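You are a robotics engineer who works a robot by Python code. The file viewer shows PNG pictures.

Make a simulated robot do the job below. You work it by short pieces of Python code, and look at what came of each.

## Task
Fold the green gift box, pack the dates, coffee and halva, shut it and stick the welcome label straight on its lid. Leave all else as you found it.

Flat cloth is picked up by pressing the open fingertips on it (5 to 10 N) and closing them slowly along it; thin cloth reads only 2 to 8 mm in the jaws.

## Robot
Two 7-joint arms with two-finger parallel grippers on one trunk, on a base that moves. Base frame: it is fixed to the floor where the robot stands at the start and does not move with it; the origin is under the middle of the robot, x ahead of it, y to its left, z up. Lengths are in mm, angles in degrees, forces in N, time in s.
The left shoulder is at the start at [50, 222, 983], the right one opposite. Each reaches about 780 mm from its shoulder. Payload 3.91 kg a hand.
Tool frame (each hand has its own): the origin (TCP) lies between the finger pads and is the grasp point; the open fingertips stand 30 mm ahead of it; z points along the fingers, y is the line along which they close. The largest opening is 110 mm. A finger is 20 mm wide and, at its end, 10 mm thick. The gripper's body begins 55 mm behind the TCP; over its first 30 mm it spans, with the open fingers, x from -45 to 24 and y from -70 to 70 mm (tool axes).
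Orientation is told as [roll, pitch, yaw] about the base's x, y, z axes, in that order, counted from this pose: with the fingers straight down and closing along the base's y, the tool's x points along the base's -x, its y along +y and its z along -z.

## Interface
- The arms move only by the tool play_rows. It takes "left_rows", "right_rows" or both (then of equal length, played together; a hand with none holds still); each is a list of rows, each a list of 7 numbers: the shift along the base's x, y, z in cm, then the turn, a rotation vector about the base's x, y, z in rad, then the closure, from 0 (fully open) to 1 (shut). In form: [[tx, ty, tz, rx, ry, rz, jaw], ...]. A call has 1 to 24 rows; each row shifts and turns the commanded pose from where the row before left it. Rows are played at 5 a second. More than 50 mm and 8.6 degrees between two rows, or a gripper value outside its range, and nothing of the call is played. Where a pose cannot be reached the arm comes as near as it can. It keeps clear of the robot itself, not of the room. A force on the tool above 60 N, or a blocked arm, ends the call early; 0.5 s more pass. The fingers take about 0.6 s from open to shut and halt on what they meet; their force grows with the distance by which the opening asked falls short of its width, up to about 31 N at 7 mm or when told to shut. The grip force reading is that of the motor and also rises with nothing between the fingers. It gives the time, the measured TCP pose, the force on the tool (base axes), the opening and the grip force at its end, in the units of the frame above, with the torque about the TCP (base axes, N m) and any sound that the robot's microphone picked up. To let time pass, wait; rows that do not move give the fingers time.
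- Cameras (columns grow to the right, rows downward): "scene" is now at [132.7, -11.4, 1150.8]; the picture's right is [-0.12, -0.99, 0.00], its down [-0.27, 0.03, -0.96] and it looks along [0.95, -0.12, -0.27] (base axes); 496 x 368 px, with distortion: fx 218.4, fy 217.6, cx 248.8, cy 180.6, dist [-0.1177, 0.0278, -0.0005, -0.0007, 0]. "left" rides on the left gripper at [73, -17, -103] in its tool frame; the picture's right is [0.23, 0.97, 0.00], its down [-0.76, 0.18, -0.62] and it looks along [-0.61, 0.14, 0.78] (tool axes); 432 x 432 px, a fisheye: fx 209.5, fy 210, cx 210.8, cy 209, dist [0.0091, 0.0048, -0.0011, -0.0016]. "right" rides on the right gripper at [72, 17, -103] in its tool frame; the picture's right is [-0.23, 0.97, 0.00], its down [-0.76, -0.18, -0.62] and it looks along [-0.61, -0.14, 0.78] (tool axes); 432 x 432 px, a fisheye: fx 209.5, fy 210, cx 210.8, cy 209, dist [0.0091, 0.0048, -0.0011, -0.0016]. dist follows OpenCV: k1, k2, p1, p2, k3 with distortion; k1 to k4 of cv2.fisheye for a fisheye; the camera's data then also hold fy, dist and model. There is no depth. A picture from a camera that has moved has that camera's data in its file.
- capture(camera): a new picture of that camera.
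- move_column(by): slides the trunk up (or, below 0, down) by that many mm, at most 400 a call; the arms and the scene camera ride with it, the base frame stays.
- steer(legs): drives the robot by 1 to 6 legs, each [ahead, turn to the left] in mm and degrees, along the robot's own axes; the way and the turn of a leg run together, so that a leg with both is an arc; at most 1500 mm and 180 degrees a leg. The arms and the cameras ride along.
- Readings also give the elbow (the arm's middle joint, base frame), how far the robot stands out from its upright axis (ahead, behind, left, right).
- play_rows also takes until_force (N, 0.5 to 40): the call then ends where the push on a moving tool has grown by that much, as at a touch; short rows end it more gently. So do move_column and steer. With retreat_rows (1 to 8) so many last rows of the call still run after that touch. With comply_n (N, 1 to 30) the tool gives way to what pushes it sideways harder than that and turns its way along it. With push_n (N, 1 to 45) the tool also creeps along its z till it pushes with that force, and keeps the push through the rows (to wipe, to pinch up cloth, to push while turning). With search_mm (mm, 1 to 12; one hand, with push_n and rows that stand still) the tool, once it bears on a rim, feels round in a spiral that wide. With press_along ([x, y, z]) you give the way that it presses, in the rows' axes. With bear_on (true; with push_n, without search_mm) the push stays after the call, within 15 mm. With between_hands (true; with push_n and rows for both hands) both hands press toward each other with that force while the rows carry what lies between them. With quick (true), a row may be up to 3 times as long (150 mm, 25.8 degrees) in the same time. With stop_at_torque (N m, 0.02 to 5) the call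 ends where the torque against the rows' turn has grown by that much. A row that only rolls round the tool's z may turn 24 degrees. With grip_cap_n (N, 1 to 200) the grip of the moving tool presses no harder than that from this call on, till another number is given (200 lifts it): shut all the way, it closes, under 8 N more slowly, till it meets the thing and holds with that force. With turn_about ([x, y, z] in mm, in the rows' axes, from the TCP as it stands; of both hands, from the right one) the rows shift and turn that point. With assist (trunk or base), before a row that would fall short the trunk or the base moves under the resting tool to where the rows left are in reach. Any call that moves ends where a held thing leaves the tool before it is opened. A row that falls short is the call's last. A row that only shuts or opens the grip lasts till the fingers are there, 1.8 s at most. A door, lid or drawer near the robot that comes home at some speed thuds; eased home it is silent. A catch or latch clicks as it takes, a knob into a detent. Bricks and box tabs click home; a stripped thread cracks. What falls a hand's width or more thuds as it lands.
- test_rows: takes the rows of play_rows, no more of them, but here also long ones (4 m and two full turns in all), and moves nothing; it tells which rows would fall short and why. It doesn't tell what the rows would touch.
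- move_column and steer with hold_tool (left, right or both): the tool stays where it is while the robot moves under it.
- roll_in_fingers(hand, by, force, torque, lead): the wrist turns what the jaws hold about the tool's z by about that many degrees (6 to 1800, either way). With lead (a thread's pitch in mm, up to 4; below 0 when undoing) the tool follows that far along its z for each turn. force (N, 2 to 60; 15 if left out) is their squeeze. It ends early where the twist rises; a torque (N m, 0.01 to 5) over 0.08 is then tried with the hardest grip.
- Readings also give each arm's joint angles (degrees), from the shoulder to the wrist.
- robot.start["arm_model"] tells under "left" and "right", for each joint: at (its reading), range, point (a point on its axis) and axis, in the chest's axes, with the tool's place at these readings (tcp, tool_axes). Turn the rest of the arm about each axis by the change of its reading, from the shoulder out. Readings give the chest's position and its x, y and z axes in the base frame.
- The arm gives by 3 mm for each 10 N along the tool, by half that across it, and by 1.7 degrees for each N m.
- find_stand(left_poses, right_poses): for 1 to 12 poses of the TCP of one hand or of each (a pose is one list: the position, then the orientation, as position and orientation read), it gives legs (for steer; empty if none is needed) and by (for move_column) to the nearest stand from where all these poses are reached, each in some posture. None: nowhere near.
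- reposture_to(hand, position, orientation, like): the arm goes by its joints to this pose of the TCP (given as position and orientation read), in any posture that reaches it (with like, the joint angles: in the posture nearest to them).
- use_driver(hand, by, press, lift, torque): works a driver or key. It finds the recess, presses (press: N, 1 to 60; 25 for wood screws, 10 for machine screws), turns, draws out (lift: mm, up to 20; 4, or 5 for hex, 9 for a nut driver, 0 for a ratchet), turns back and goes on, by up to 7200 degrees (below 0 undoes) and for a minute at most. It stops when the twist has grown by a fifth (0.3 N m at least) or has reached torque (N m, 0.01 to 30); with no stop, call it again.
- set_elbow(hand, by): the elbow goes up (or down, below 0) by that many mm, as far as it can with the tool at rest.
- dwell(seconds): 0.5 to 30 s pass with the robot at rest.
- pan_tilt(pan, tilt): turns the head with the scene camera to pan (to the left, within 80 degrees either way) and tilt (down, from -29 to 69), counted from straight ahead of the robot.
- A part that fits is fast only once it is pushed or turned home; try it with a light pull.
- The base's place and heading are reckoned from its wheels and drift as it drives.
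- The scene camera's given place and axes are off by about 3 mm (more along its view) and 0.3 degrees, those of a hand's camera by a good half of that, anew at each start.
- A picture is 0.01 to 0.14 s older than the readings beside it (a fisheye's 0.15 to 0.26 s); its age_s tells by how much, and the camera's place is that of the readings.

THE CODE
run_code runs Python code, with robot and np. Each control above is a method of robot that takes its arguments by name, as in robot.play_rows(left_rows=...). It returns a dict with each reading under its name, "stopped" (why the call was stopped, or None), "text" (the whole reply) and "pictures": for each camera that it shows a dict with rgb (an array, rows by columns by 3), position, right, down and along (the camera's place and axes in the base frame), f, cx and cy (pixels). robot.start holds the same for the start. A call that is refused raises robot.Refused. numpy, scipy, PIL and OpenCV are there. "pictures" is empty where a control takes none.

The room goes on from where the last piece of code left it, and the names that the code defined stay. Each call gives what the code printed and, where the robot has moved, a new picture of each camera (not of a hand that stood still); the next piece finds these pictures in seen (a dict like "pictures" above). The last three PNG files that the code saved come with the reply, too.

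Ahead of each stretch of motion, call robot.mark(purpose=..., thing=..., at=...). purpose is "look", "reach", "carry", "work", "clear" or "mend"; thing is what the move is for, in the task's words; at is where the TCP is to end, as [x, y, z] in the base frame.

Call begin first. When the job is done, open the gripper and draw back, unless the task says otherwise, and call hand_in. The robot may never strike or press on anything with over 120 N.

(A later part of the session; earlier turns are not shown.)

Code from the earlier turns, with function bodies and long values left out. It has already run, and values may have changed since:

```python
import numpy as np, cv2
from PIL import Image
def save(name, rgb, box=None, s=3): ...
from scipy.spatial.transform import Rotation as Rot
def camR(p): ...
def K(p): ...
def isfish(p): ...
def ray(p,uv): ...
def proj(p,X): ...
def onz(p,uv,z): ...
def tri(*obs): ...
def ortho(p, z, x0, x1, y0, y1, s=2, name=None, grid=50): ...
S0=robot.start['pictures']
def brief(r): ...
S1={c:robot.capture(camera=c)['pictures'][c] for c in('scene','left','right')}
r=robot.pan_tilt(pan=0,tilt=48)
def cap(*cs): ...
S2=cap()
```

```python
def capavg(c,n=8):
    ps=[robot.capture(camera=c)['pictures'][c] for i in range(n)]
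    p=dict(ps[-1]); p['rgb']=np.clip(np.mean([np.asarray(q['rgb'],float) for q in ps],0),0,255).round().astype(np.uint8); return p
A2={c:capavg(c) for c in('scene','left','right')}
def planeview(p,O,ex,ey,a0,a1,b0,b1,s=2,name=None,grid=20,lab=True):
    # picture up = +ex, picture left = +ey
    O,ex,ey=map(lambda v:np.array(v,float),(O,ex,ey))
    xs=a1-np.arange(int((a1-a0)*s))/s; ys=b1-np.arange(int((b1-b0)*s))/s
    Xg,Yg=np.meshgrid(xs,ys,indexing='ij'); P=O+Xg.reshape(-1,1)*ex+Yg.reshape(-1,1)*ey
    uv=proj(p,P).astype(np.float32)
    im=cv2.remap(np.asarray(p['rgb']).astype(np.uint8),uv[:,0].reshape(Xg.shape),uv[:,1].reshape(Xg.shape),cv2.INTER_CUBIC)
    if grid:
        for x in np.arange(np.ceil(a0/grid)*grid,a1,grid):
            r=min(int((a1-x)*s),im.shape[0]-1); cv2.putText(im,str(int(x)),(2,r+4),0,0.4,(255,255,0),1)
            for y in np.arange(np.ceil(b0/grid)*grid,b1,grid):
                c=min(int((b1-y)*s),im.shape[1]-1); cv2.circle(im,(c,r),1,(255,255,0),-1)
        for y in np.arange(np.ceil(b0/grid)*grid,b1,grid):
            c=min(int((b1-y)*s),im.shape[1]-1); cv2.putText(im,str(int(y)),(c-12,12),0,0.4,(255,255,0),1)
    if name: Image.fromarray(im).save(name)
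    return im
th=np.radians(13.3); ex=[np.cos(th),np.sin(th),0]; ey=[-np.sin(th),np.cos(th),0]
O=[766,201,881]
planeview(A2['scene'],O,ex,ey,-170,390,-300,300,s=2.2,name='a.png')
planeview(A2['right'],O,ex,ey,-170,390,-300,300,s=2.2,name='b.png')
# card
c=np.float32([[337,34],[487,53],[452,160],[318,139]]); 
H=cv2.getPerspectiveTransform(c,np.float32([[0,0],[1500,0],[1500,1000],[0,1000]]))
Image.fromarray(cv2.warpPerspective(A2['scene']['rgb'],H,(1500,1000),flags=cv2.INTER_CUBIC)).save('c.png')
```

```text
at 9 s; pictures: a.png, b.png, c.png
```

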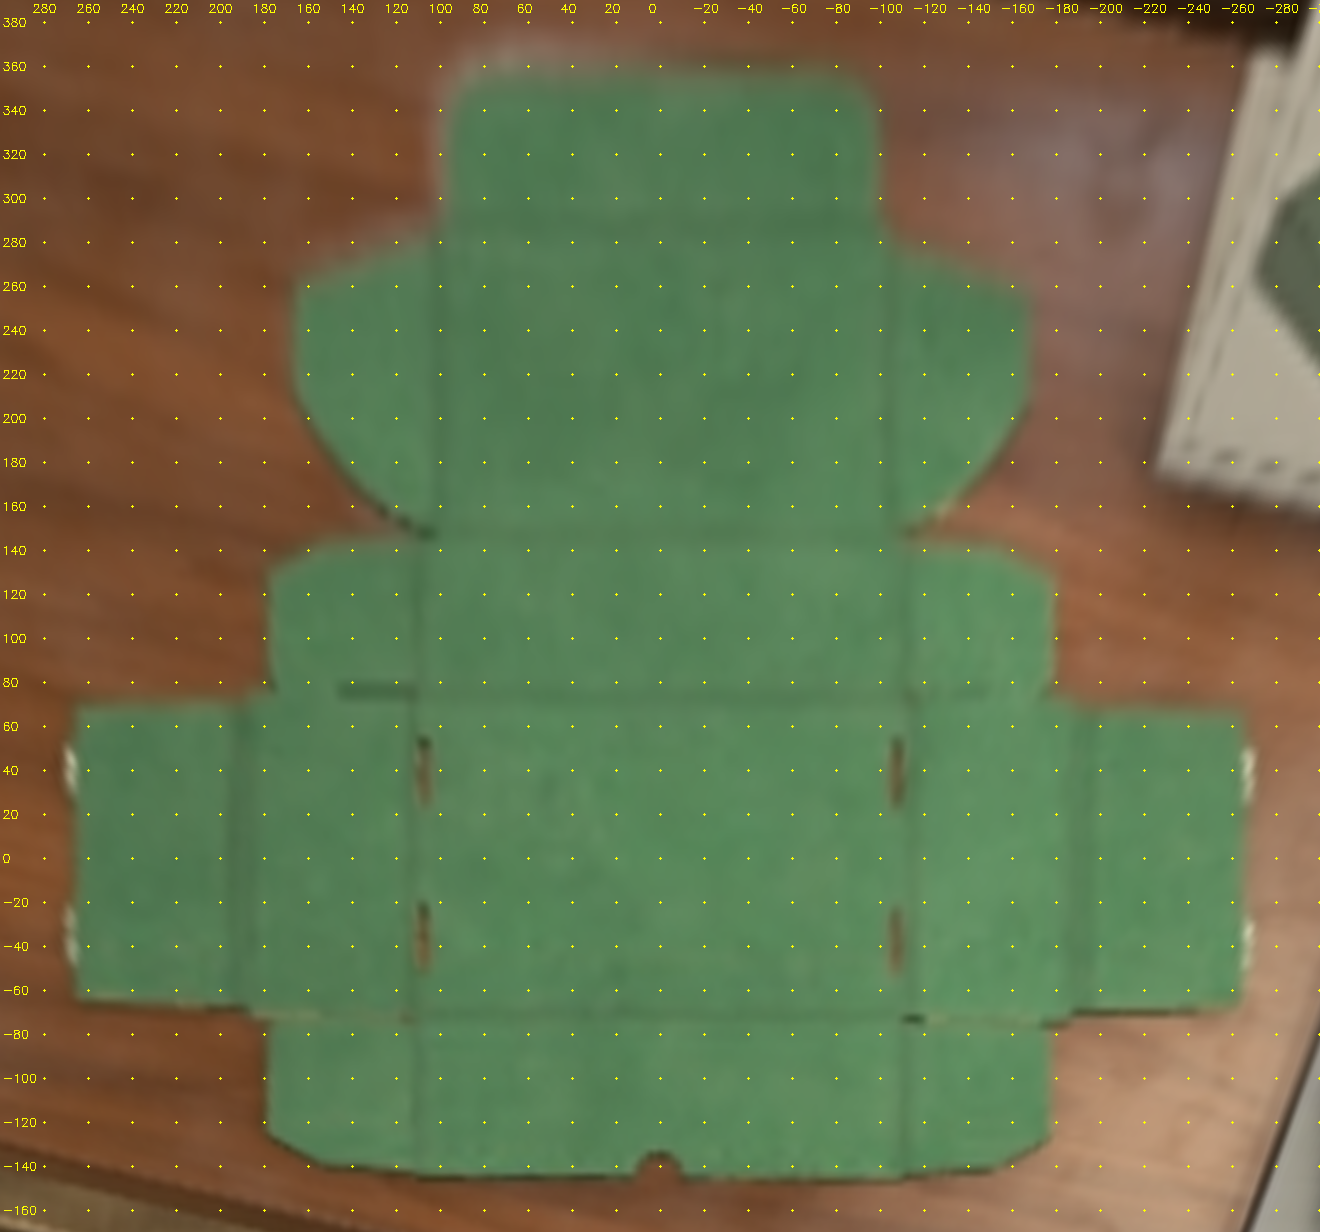

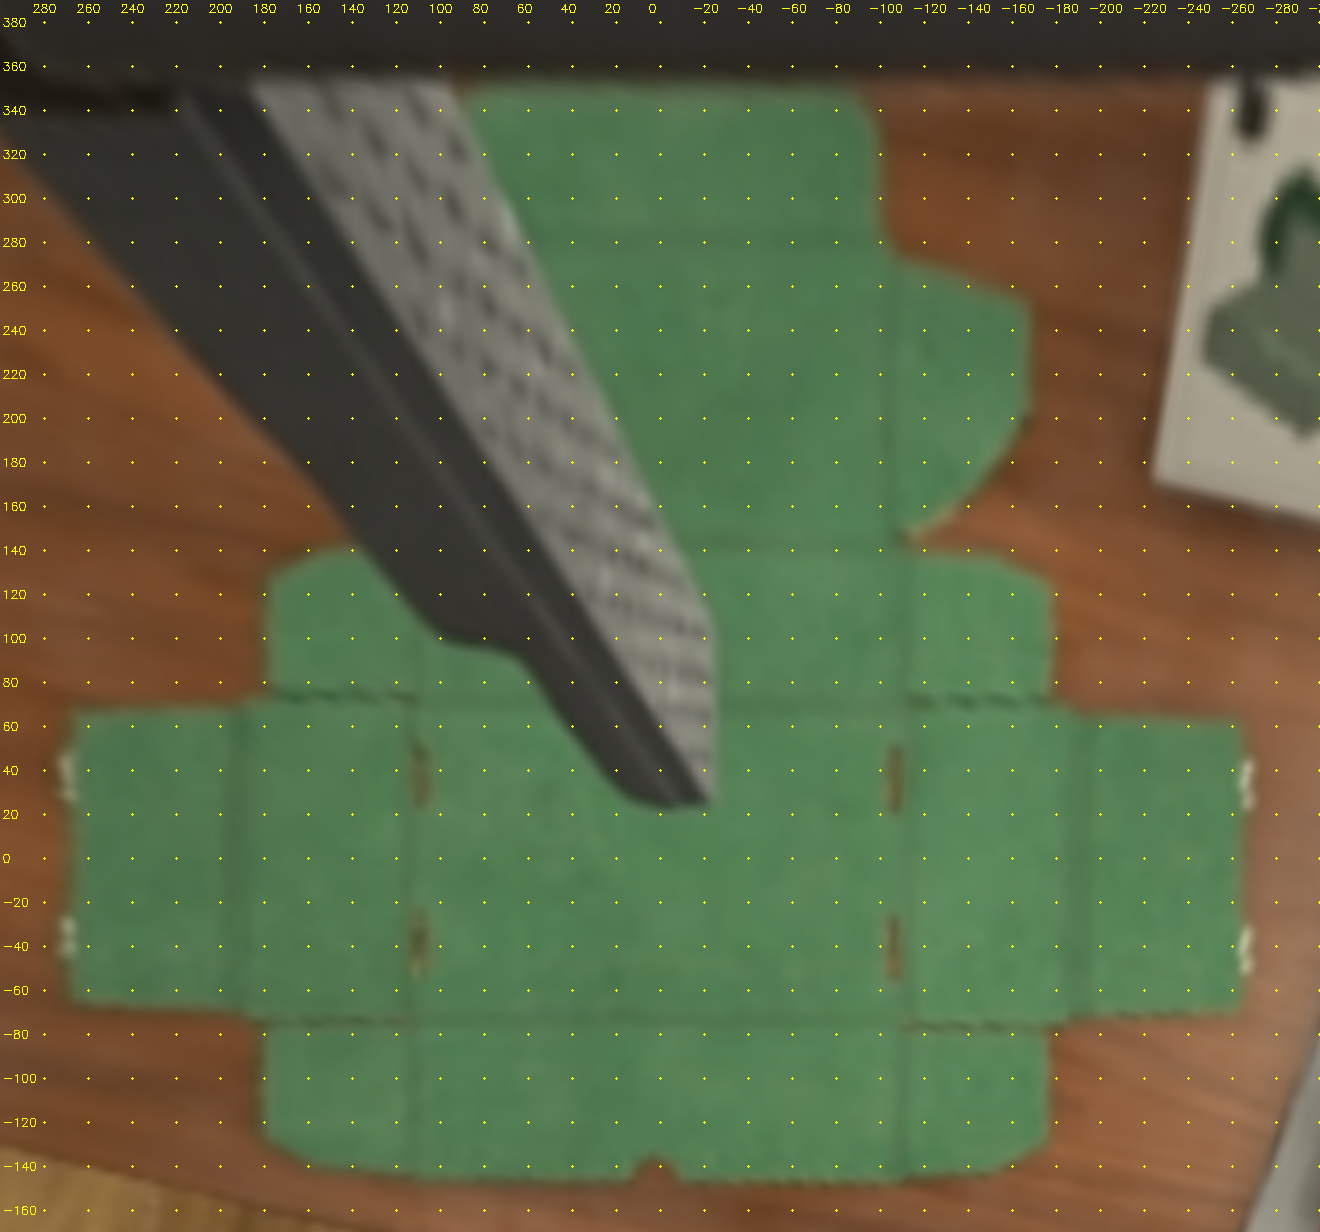

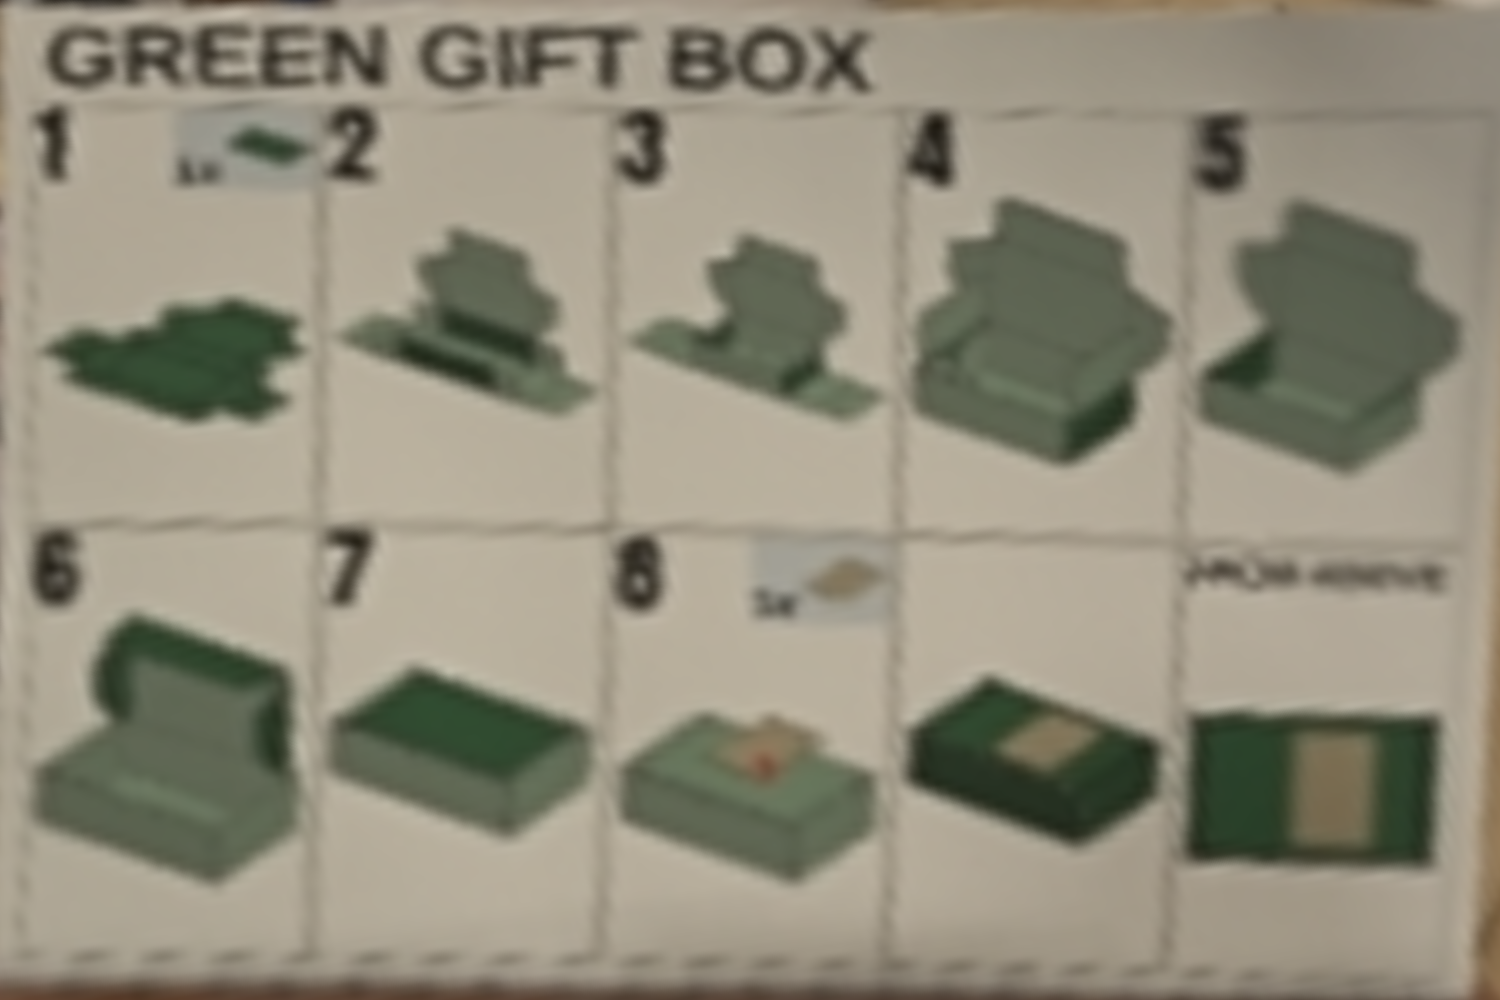

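```python
import time
p=S0['scene']
# right gripper seen in its own y-z plane (x=+10 face)
planeview(p,[347.2-10,-205.7,1126.0],[0,0,1],[0,1,0],-50,170,-130,130,s=4,name='a.png',grid=10)
planeview(p,[374.8-10,148.0,1134.8],[0,0,1],[0,1,0],-50,170,-130,130,s=4,name='b.png',grid=10)
save('c.png',A2['left']['rgb'],(30,120,400,330),4)
```

```text
at 9 s; pictures: a.png, b.png, c.png
```

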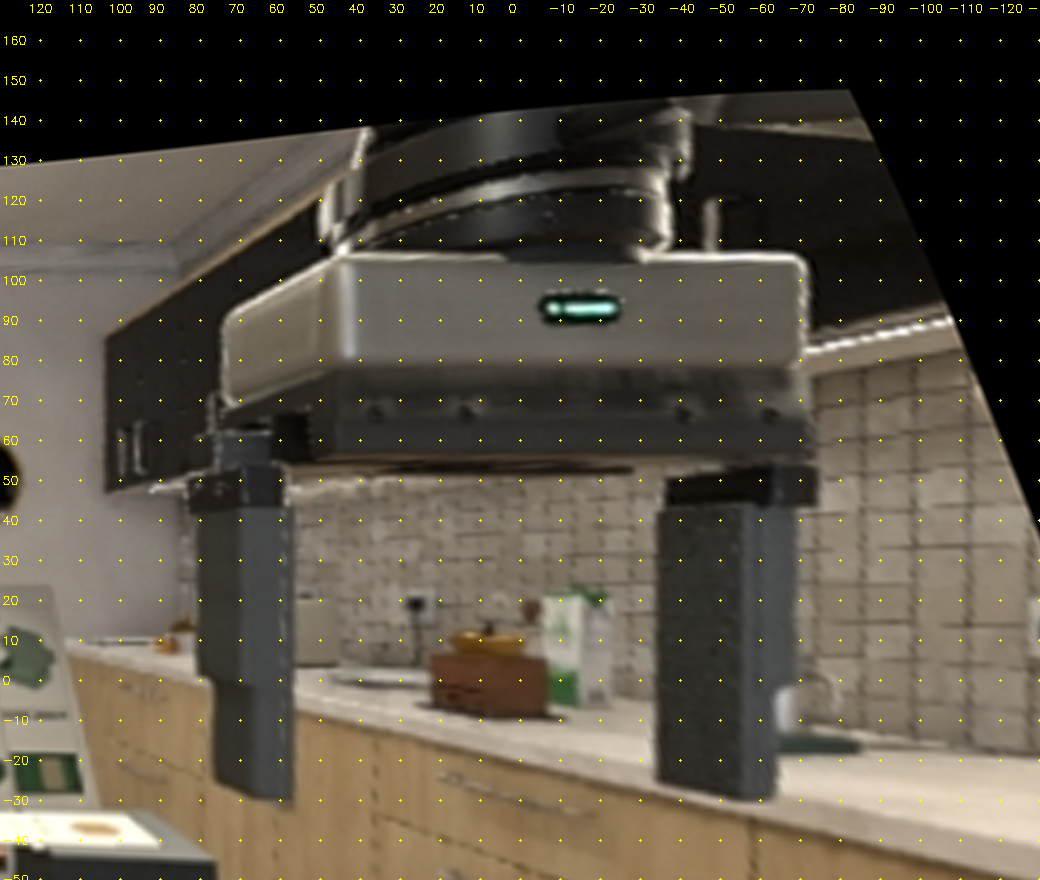

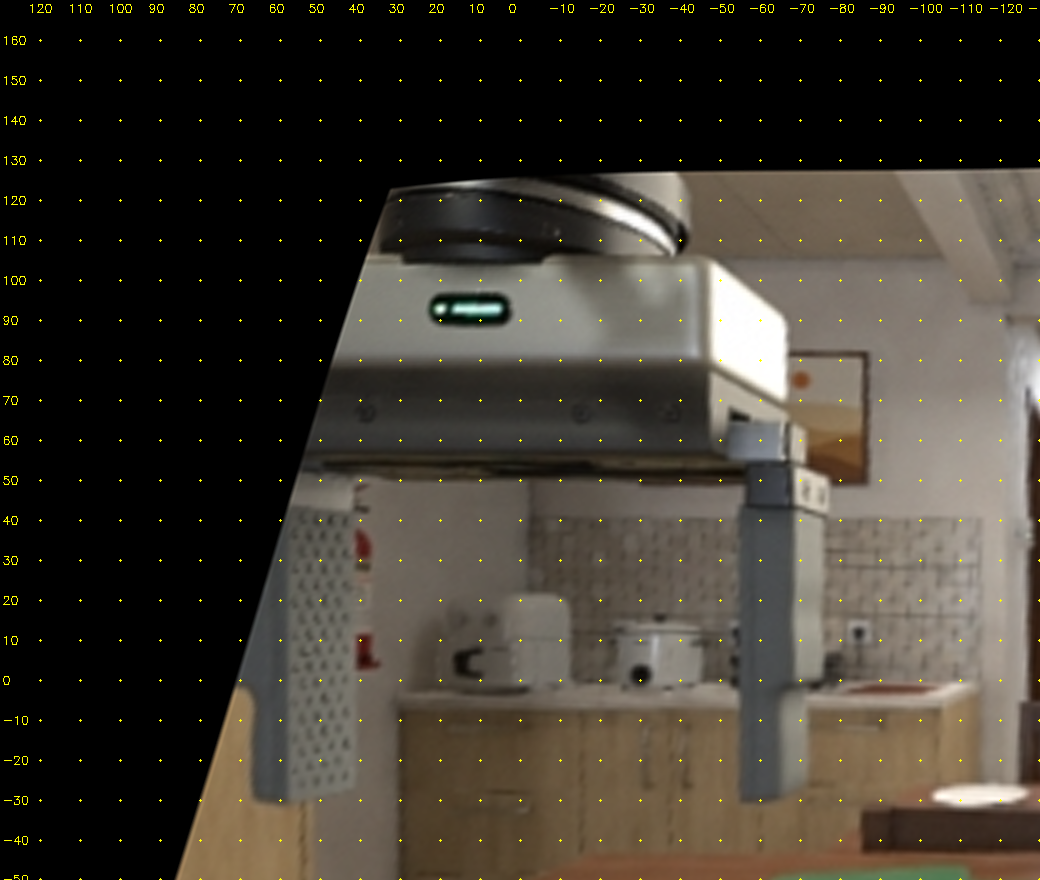

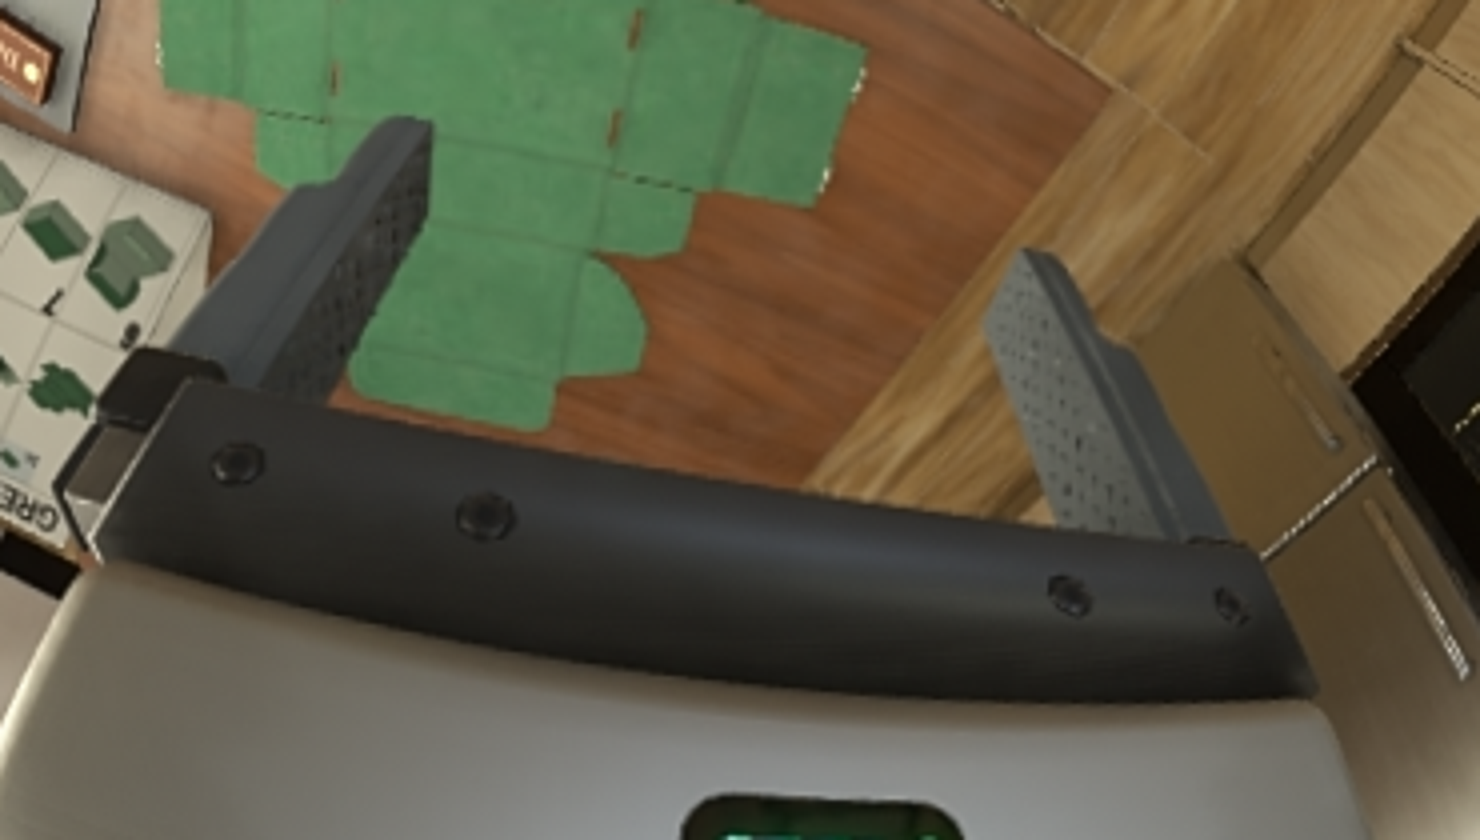

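```python
from scipy.spatial.transform import Slerp
R0=np.diag([-1.,1,-1])
def Rx(a): return Rot.from_euler('x',a,degrees=True).as_matrix()
def Ry(a): return Rot.from_euler('y',a,degrees=True).as_matrix()
def Rz(a): return Rot.from_euler('z',a,degrees=True).as_matrix()
def o2R(o): return Rot.from_euler('xyz',o,degrees=True).as_matrix()@R0
def R2o(R): return Rot.from_matrix(R@R0.T).as_euler('xyz',degrees=True)
BOX={'O':np.array([766,201,881.]),'a':13.1}
def BR(): return Rz(BOX['a'])
def b2w(p): return BOX['O']+np.asarray(p,float)@BR().T
def w2b(p): return (np.asarray(p,float)-BOX['O'])@BR()
# hand orientation in box axes: yaw psi, then lean: fwd>0 fingers point ahead (+u), side>0 fingers point to +v
def HR(psi=0,fwd=0,side=0): return BR()@Rx(side)@Ry(-fwd)@Rz(psi)@R0
ST={}; CMD={}; JAW={'left':0.0,'right':0.0}
def upd(r):
    ST.update({k:v for k,v in r.items() if k!='pictures'})
def meas(h): return np.array(ST[h+'_position'],float),o2R(ST[h+'_orientation'])
def sync(*hs):
    for h in hs or ('left','right'): CMD[h]=meas(h)
def jw(width): return float(np.clip(1-width/110,0,1))
def tcp_for(pb,R,tool): return b2w(pb)-R@np.array(tool,float)
def rep(r=None,hs=('left','right')):
    if r is not None:
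        upd(r); 
        extra={k:v for k,v in r.items() if k not in KNOWN}
        print('t',r.get('t'),'stopped:',r['stopped'],extra if extra else '')
    for h in hs:
        p,R=meas(h); o=Rot.from_matrix(BR().T@R@R0.T).as_euler('xyz',degrees=True)
        print(f"  {h}: tipmid(box) {np.round(w2b(p+30*R[:,2]),1)} tcp {p} ori(box) {np.round(o,1)} F(box) {np.round(np.array(ST[h+'_contact_force'])@BR(),1)} w {ST[h+'_width']} g {ST[h+'_grip_force']} q {np.round(ST[h+'_joint angles']).astype(int).tolist()}")
KNOWN=set(robot.start.keys())
def path(h,wps,step=40,rot=7.5,ease=True,start=None):
    """wps: list of (pos,R,width or None[,nrows]); gives list of (pos,R,jaw) per row"""
    p,R=start or CMD[h]; j=JAW[h]; out=[]
    for w in wps:
        p2=np.array(w[0],float) if w[0] is not None else p; R2=w[1] if w[1] is not None else R; j2=j if w[2] is None else jw(w[2])
        ang=np.degrees(Rot.from_matrix(R2@R.T).magnitude())
        n=w[3] if len(w)>3 else 0
        n=max(n,int(np.ceil(max(np.linalg.norm(p2-p)/step,ang/rot,1e-6))))
        rv=Rot.from_matrix(R2@R.T).as_rotvec()
        for i in range(1,n+1):
            s=i/n; out.append((p+(p2-p)*s,Rot.from_rotvec(rv*s).as_matrix()@R,j+(j2-j)*s))
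        p,R,j=p2,R2,j2
    return out
def torows(h,poses,start=None):
    p,R=start or CMD[h]; rows=[]
    for q,S,j in poses:
        rows.append([*map(float,(q-p)/10),*map(float,Rot.from_matrix(S@R.T).as_rotvec()),float(np.clip(j,0,1))]); p,R=q,S
    return rows
def pad(L,Rr):
    if L and Rr:
        n=max(len(L),len(Rr)); L=L+[L[-1]]*(n-len(L)); Rr=Rr+[Rr[-1]]*(n-len(Rr))
    return L,Rr
def test(left=None,right=None):
    left,right=pad(left,right); kw={}
    for h,P in(('left',left),('right',right)):
        if P:
            if len(P)>24: P=[P[int(round(i))] for i in np.linspace(0,len(P)-1,24)]
            kw[h+'_rows']=torows(h,P)
    r=robot.test_rows(**kw); print(r['text']); return r
def play(left=None,right=None,quiet=False,**kw):
    left,right=pad(left,right); n=len(left or right); i=0
    nch=int(np.ceil(n/24)); sz=int(np.ceil(n/nch))
    while i<n:
        a={}
        for h,P in(('left',left),('right',right)):
            if P: a[h+'_rows']=torows(h,P[i:i+sz])
        r=robot.play_rows(**a,**kw); upd(r)
        hs=[h for h,P in(('left',left),('right',right)) if P]
        for h,P in(('left',left),('right',right)):
            if P: e=P[min(i+sz,n)-1]; CMD[h]=(e[0],e[1]); JAW[h]=e[2]
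        if r['stopped'] or 'push_n' in kw or 'comply_n' in kw: sync(*hs)
        if r['stopped']: break
        i+=sz
    if not quiet: rep(r)
    return r
robot.mark(purpose="reach",thing="green gift box",at=[665,325,1335])
r=robot.steer(legs=[[65,0]]); rep(r); sync(); print(r['robot x, y, heading'],r['chest position'])
r=robot.pan_tilt(pan=0,tilt=55); upd(r)
A3={c:capavg(c) for c in('scene','left','right')}
def bview(p,w=0,a0=-170,a1=390,b0=-300,b1=300,s=2.2,name='a.png',grid=20): return planeview(p,b2w([0,0,w]),BR()[:,0],BR()[:,1],a0,a1,b0,b1,s=s,name=name,grid=grid)
bview(A3['scene'],a1=200,s=2.5); bview(A3['left'],a1=200,s=2.5,name='b.png'); bview(A3['right'],a1=200,s=2.5,name='c.png');
```

```text
t 11.1 stopped: stopped in leg 1: the robot was blocked (the scanner: something stands in the base's way); the commanded pose is now the measured one {'stops so far': 1, 'stopped in leg 1': "the robot was blocked (the scanner: something stands in the base's way); the commanded pose is now the measured one"}
  left: tipmid(box) [-129.9  141.9  424.9] tcp [ 607.3  309.7 1335.9] ori(box) [0.1 0.  0.5] F(box) [ 1.3 -0.1 -0.2] w 110.2 g 0.0 q [141, 29, -97, 78, -48, 115, -124]
  right: tipmid(box) [-154.4 -211.7  415.4] tcp [ 663.6  -40.2 1326.4] ori(box) [0.1 0.  0.5] F(box) [-0.4 -0.   0.3] w 110.0 g 0.1 q [147, 40, -103, 88, -46, 116, -127]
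[277.2, 74.6, 13.6] [277.2, 77.0, 1180.0]
at 12 s; pictures: scene, right, left, a.png, b.png, c.png
```

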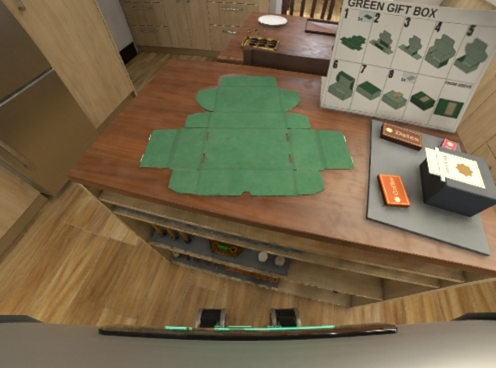

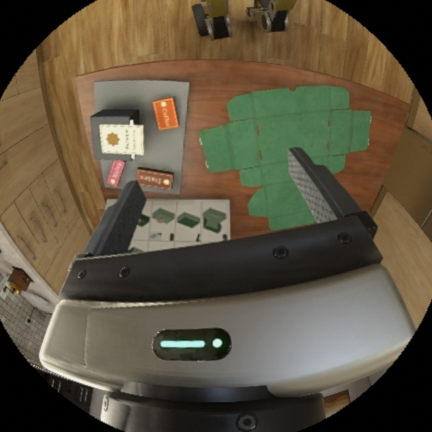

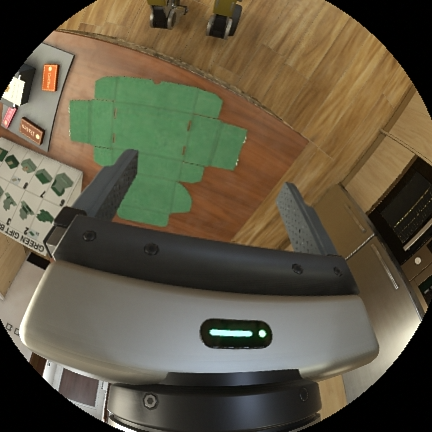

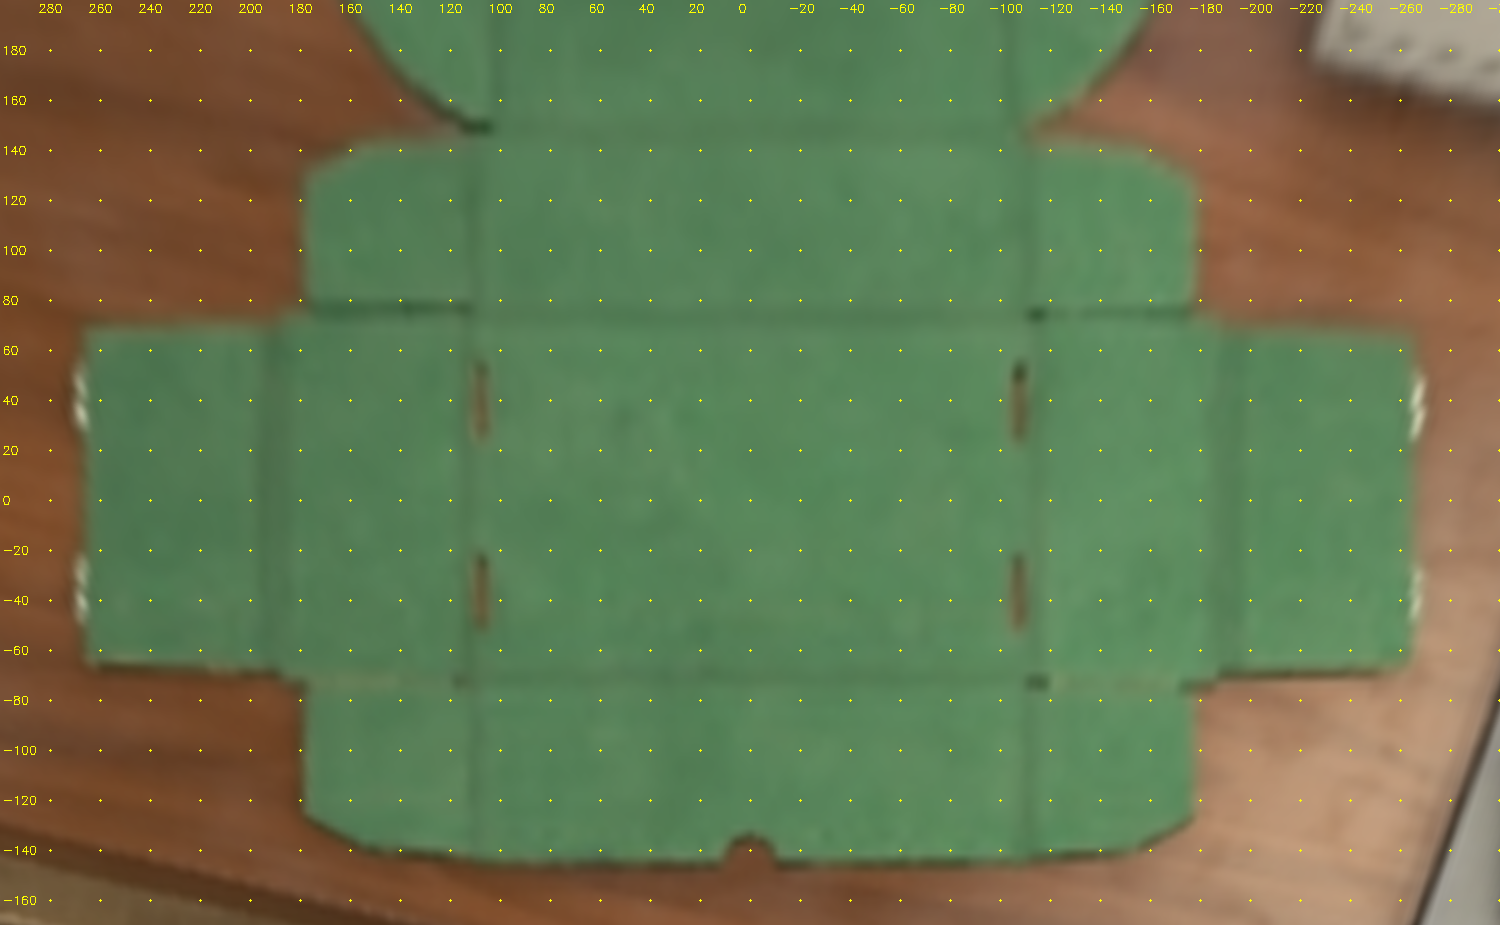

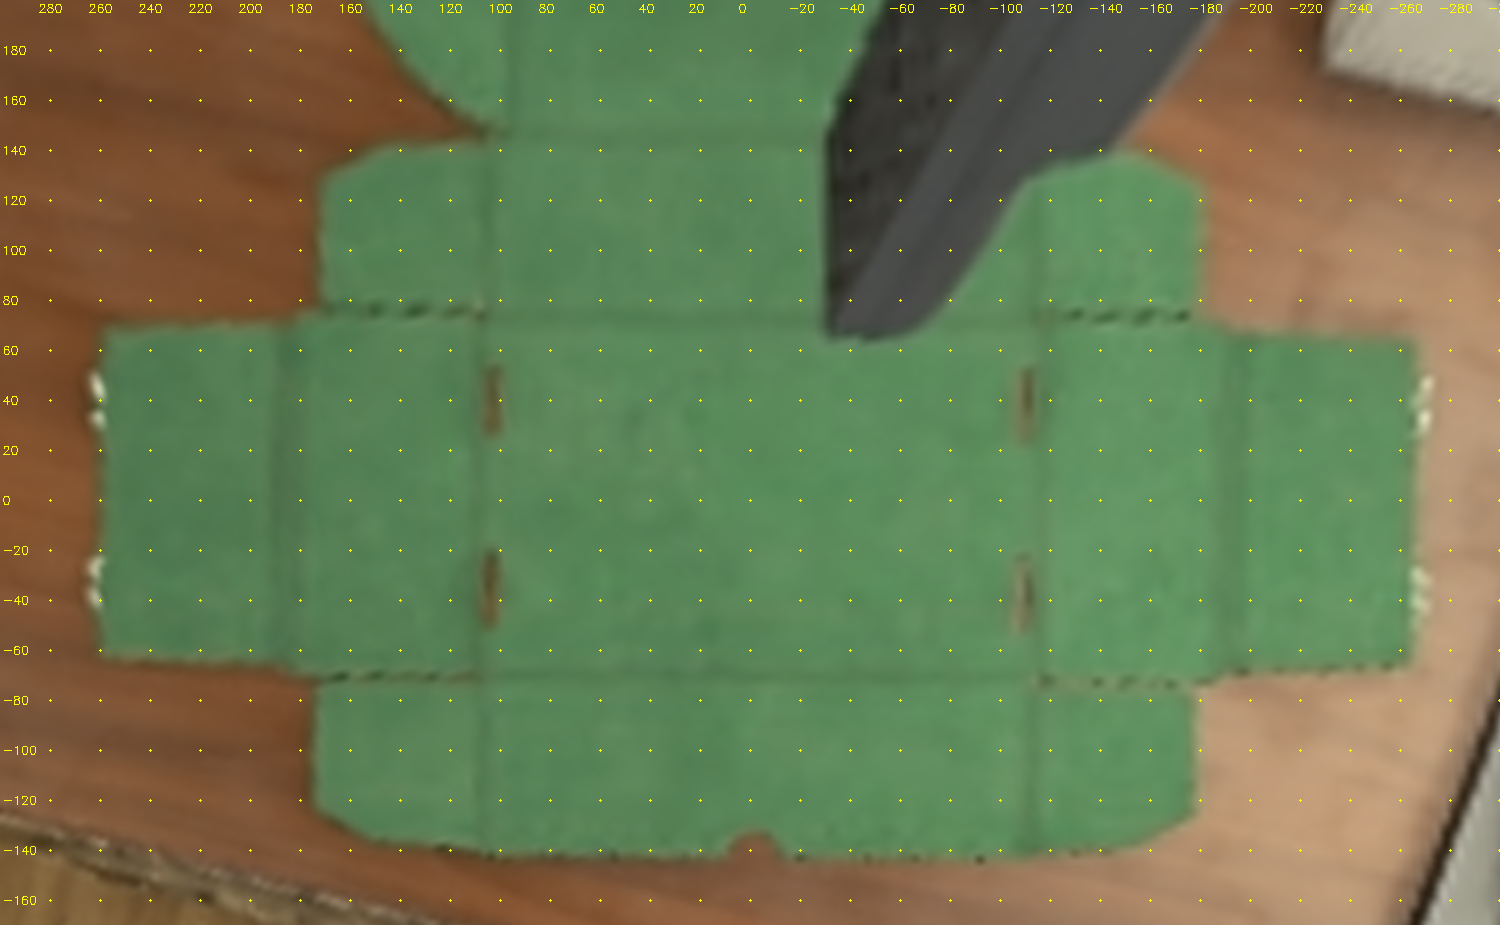

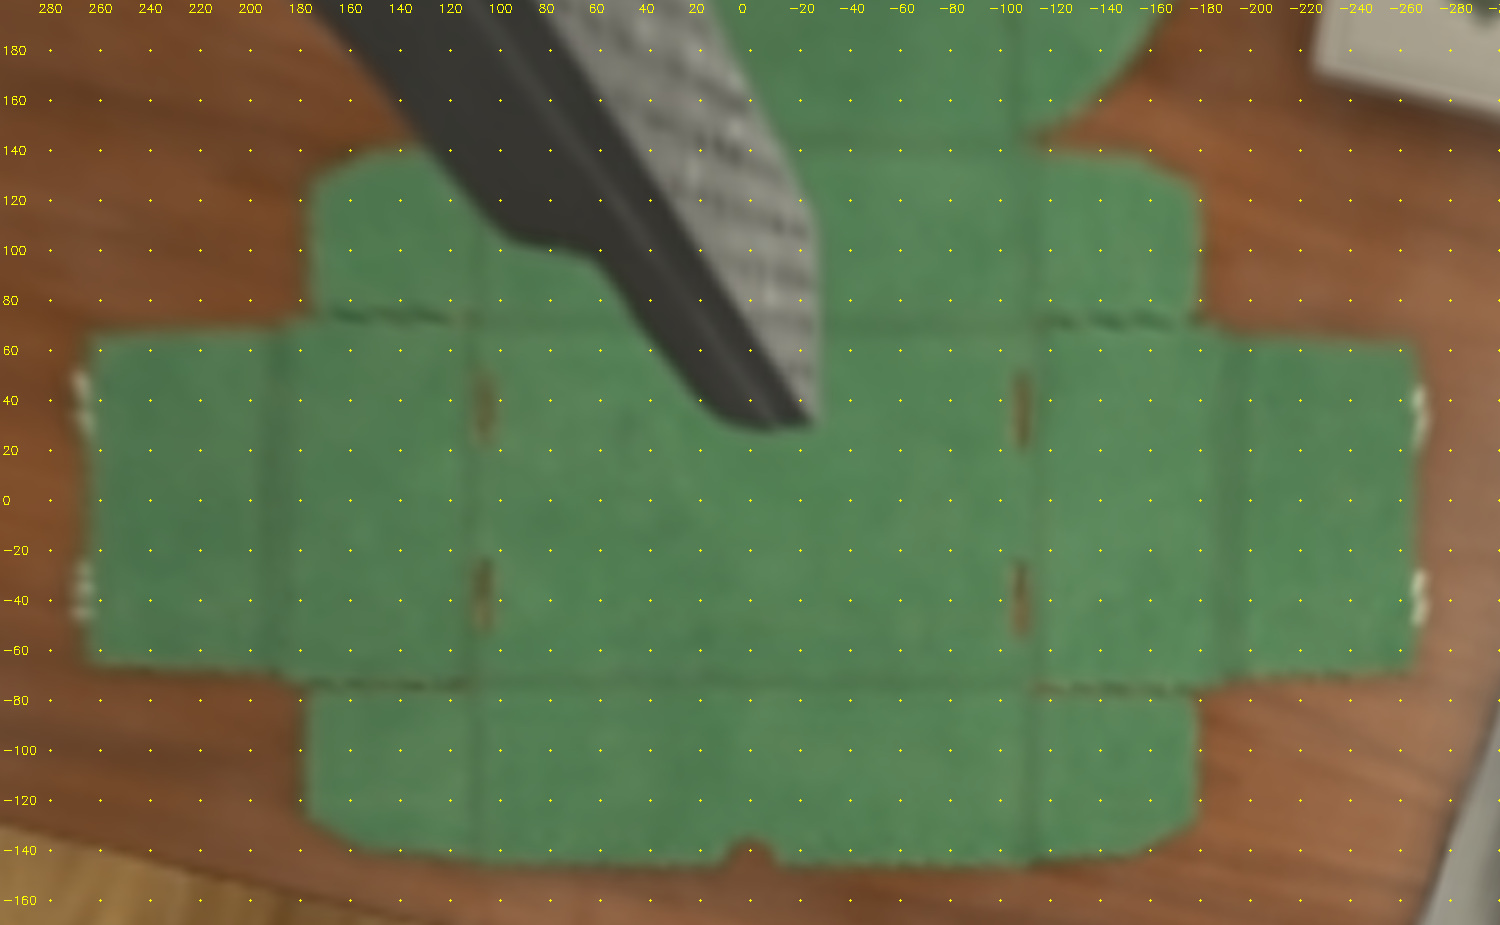

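```python
def TP(pb,R,tool=(0,0,30)): return tcp_for(pb,R,tool)
Rr=HR(0); Rl=HR(0,fwd=35)
PR=path('right',[(TP([-20,-80,120],Rr),Rr,50,9),(TP([0,-62,14],Rr),Rr,50,5)])
PL=path('left',[(TP([-215,130,130],Rl),Rl,0,10),(TP([-250,105,45],Rl),Rl,0,4)])
test(PL,PR)
```

```text
left hand would fall short: row 8, 9, 10, 11, 12, 13, 14 (row 8: joint 4 at its end (1 is at the shoulder); short by 26.0 mm and 3.0 degrees; the last pose is in reach with the trunk moved by -300.0 mm; with assist the robot looks for a place from which the rows are in reach)
at 12 s; pictures: scene
```

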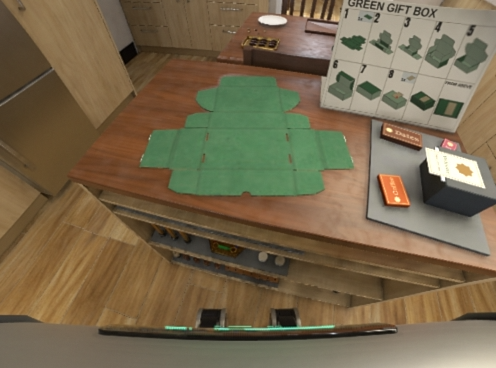

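```python
Rl=HR(0,fwd=22)
PL=path('left',[(TP([-200,115,130],HR(0,fwd=15)),HR(0,fwd=15),0,9),(TP([-238,92,22],Rl),Rl,0,5)])
t=test(PL,PR); print({k:v for k,v in t.items() if k not in('pictures','text')})
if 'short' not in t['text']:
    robot.mark(purpose="reach",thing="green gift box",at=list(TP([0,-62,0],Rr)))
    play(PL,PR)
    play(right=path('right',[(TP([0,-62,-8],Rr),Rr,50,8)]),until_force=4)
```

```text
left hand would fall short: row 10, 11, 12, 13, 14 (row 10: joint 4 at its end (1 is at the shoulder); short by 9.0 mm and 1.0 degrees; the last pose is in reach with the trunk moved by 50.0 mm; with assist the robot looks for a place from which the rows are in reach)
{'stopped': None, 'left hand would fall short': 'row 10, 11, 12, 13, 14 (row 10: joint 4 at its end (1 is at the shoulder); short by 9.0 mm and 1.0 degrees; the last pose is in reach with the trunk moved by 50.0 mm; with assist the robot looks for a place from which the rows are in reach)'}
at 12 s; pictures: scene
```

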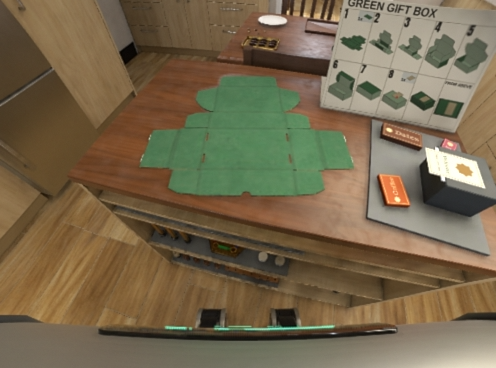

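```python
AM=robot.start['arm_model']
def fk(h,q):
    m=AM[h]; T=np.eye(4); pts=[]
    for i in range(7):
        a=np.array(m['axis'][i]);a=a/np.linalg.norm(a); c=np.array(m['point'][i]); pts.append(T[:3,:3]@c+T[:3,3])
        R=Rot.from_rotvec(a*np.radians(q[i]-m['at'][i])).as_matrix(); M=np.eye(4); M[:3,:3]=R; M[:3,3]=c-R@c; T=T@M
    p=T[:3,:3]@np.array(m['tcp'])+T[:3,3]; R=T[:3,:3]@np.array(m['tool_axes']).T
    C=np.array(ST['chest axes']).T; c0=np.array(ST['chest position'])
    return C@p+c0,C@R,np.array(pts)@C.T+c0
for h in('left','right'):
    p,R,pts=fk(h,ST[h+'_joint angles']); print(p-meas(h)[0], np.round(w2b(pts)))
q=list(ST['left_joint angles'])
for a in(2,10,20,40,130,140,144):
    q[3]=a; p,R,pts=fk('left',q); print(a,np.linalg.norm(pts[5]-pts[1]))
def wd(h,p,R):
    pts=fk(h,ST[h+'_joint angles'])[2]; return np.linalg.norm(p-190*R[:,2]-pts[1])
print([round(wd('left',p,R)) for p,R,j in PL])
```

```text
[ 0.44549273 -0.62036755 -2.06378208] [[-455.  148.  299.]
 [-456.  213.  299.]
 [-407.  257.  360.]
 [-286.  343.  507.]
 [-230.  287.  559.]
 [-130.  141.  643.]
 [-130.  141.  588.]]
[-0.92652638 -1.30405369 -1.43877202] [[-453. -167.  299.]
 [-453. -232.  299.]
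 [-415. -289.  356.]
 [-318. -409.  498.]
 [-260. -355.  550.]
 [-156. -213.  634.]
 [-156. -213.  579.]]
2 586.140045656106
10 586.7894353739023
20 583.5830221047026
40 563.9077332458413
130 283.836031005883
140 238.01635199549705
144 219.1658374274848
[448, 416, 384, 353, 324, 295, 269, 246, 226, 213, 204, 197, 194, 195]
at 12 s; pictures: none, as the robot has not moved
```

```python
Rr=HR(0); Rl=HR(90,fwd=2)
PR=path('right',[(TP([-25,-90,130],Rr),Rr,50,9),(TP([5,-65,12],Rr),Rr,50,5)])
PL=path('left',[(TP([-150,100,130],HR(65),(0,55,30)),HR(65),110,9),(TP([-150,85,12],Rl,(0,55,30)),Rl,110,5)])
t=test(PL,PR)
if 'short' not in t['text']:
    robot.mark(purpose="reach",thing="green gift box",at=list(TP([5,-65,0],Rr)))
    play(PL,PR)
    play(right=path('right',[(TP([5,-65,-8],Rr),Rr,50,8)]),until_force=4)
```

```text
every row is in reach
t 15.4 stopped: None {"left joints allow a turn about the tool's z of": [150.0, -190.0], "right joints allow a turn about the tool's z of": [300.0, -50.0], 'stops so far': 1}
  left: tipmid(box) [-95.5  85.1  12.4] tcp [652.6 262.  923.4] ori(box) [-2.2  0.  90.1] F(box) [-0.1 -0.5 -0.1] w 110.2 g 0.2 q [111, 22, -128, 107, -80, 56, -14]
  right: tipmid(box) [  2.9 -66.1  12.6] tcp [783.9 137.3 923.6] ori(box) [ 0.   0.1 -0.2] F(box) [-0.5  0.6  0.4] w 50.1 g 0.0 q [100, 13, -120, 75, -72, 67, -124]
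t 17.2 stopped: stopped in row 7 (right hand): the force on the tool changed by as much as was asked; the commanded pose now lies on the row's line, as far along as the tool got {"right joints allow a turn about the tool's z of": [300.0, -50.0], 'stops so far': 1, 'stopped in row 7 (right hand)': "the force on the tool changed by as much as was asked; the commanded pose now lies on the row's line, as far along as the tool got"}
  left: tipmid(box) [-95.9  85.3  12.6] tcp [652.2 262.  923.6] ori(box) [-2.1 -0.1 90. ] F(box) [-0.1 -0.3  0.2] w 110.2 g 0.1 q [111, 22, -128, 107, -80, 56, -14]
  right: tipmid(box) [  4.2 -65.9   2.1] tcp [785.  137.8 913.1] ori(box) [ 0.   0.  -0.1] F(box) [0.3 0.9 1.5] w 50.1 g 0.0 q [99, 12, -120, 74, -73, 66, -124]
at 17 s; pictures: scene, right, left
```

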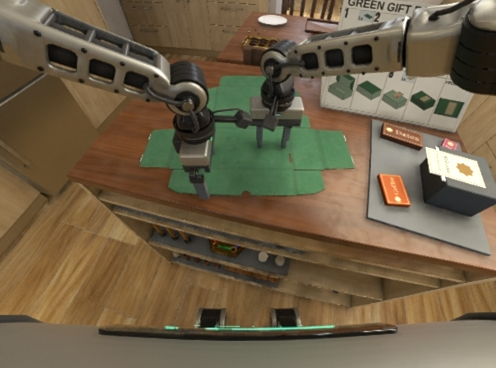

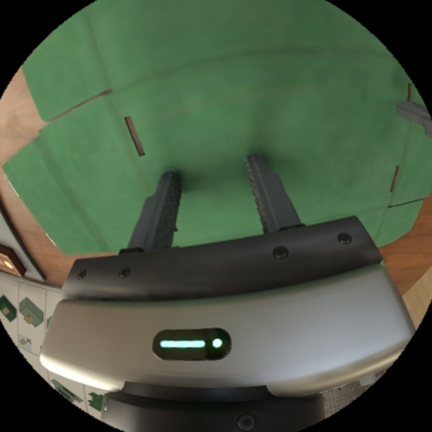

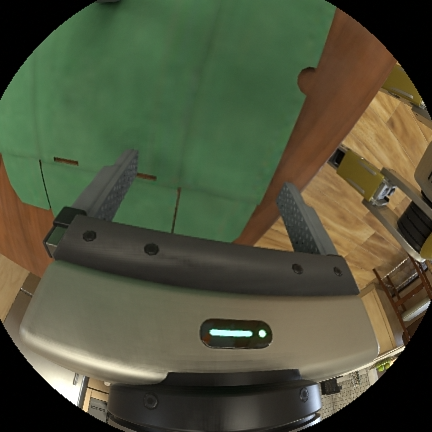

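```python
BOX['O']=np.array([766,201,883.])
A4={c:capavg(c,4) for c in('scene','left','right')}
bview(A4['left'],a0=-170,a1=90,b0=-40,b1=280,s=4,grid=10)
bview(A4['right'],a0=-170,a1=90,b0=-280,b1=120,s=3.5,name='b.png',grid=10)
save('c.png',A4['scene']['rgb'],(140,40,340,210),6)
```

```text
at 17 s; pictures: a.png, b.png, c.png
```

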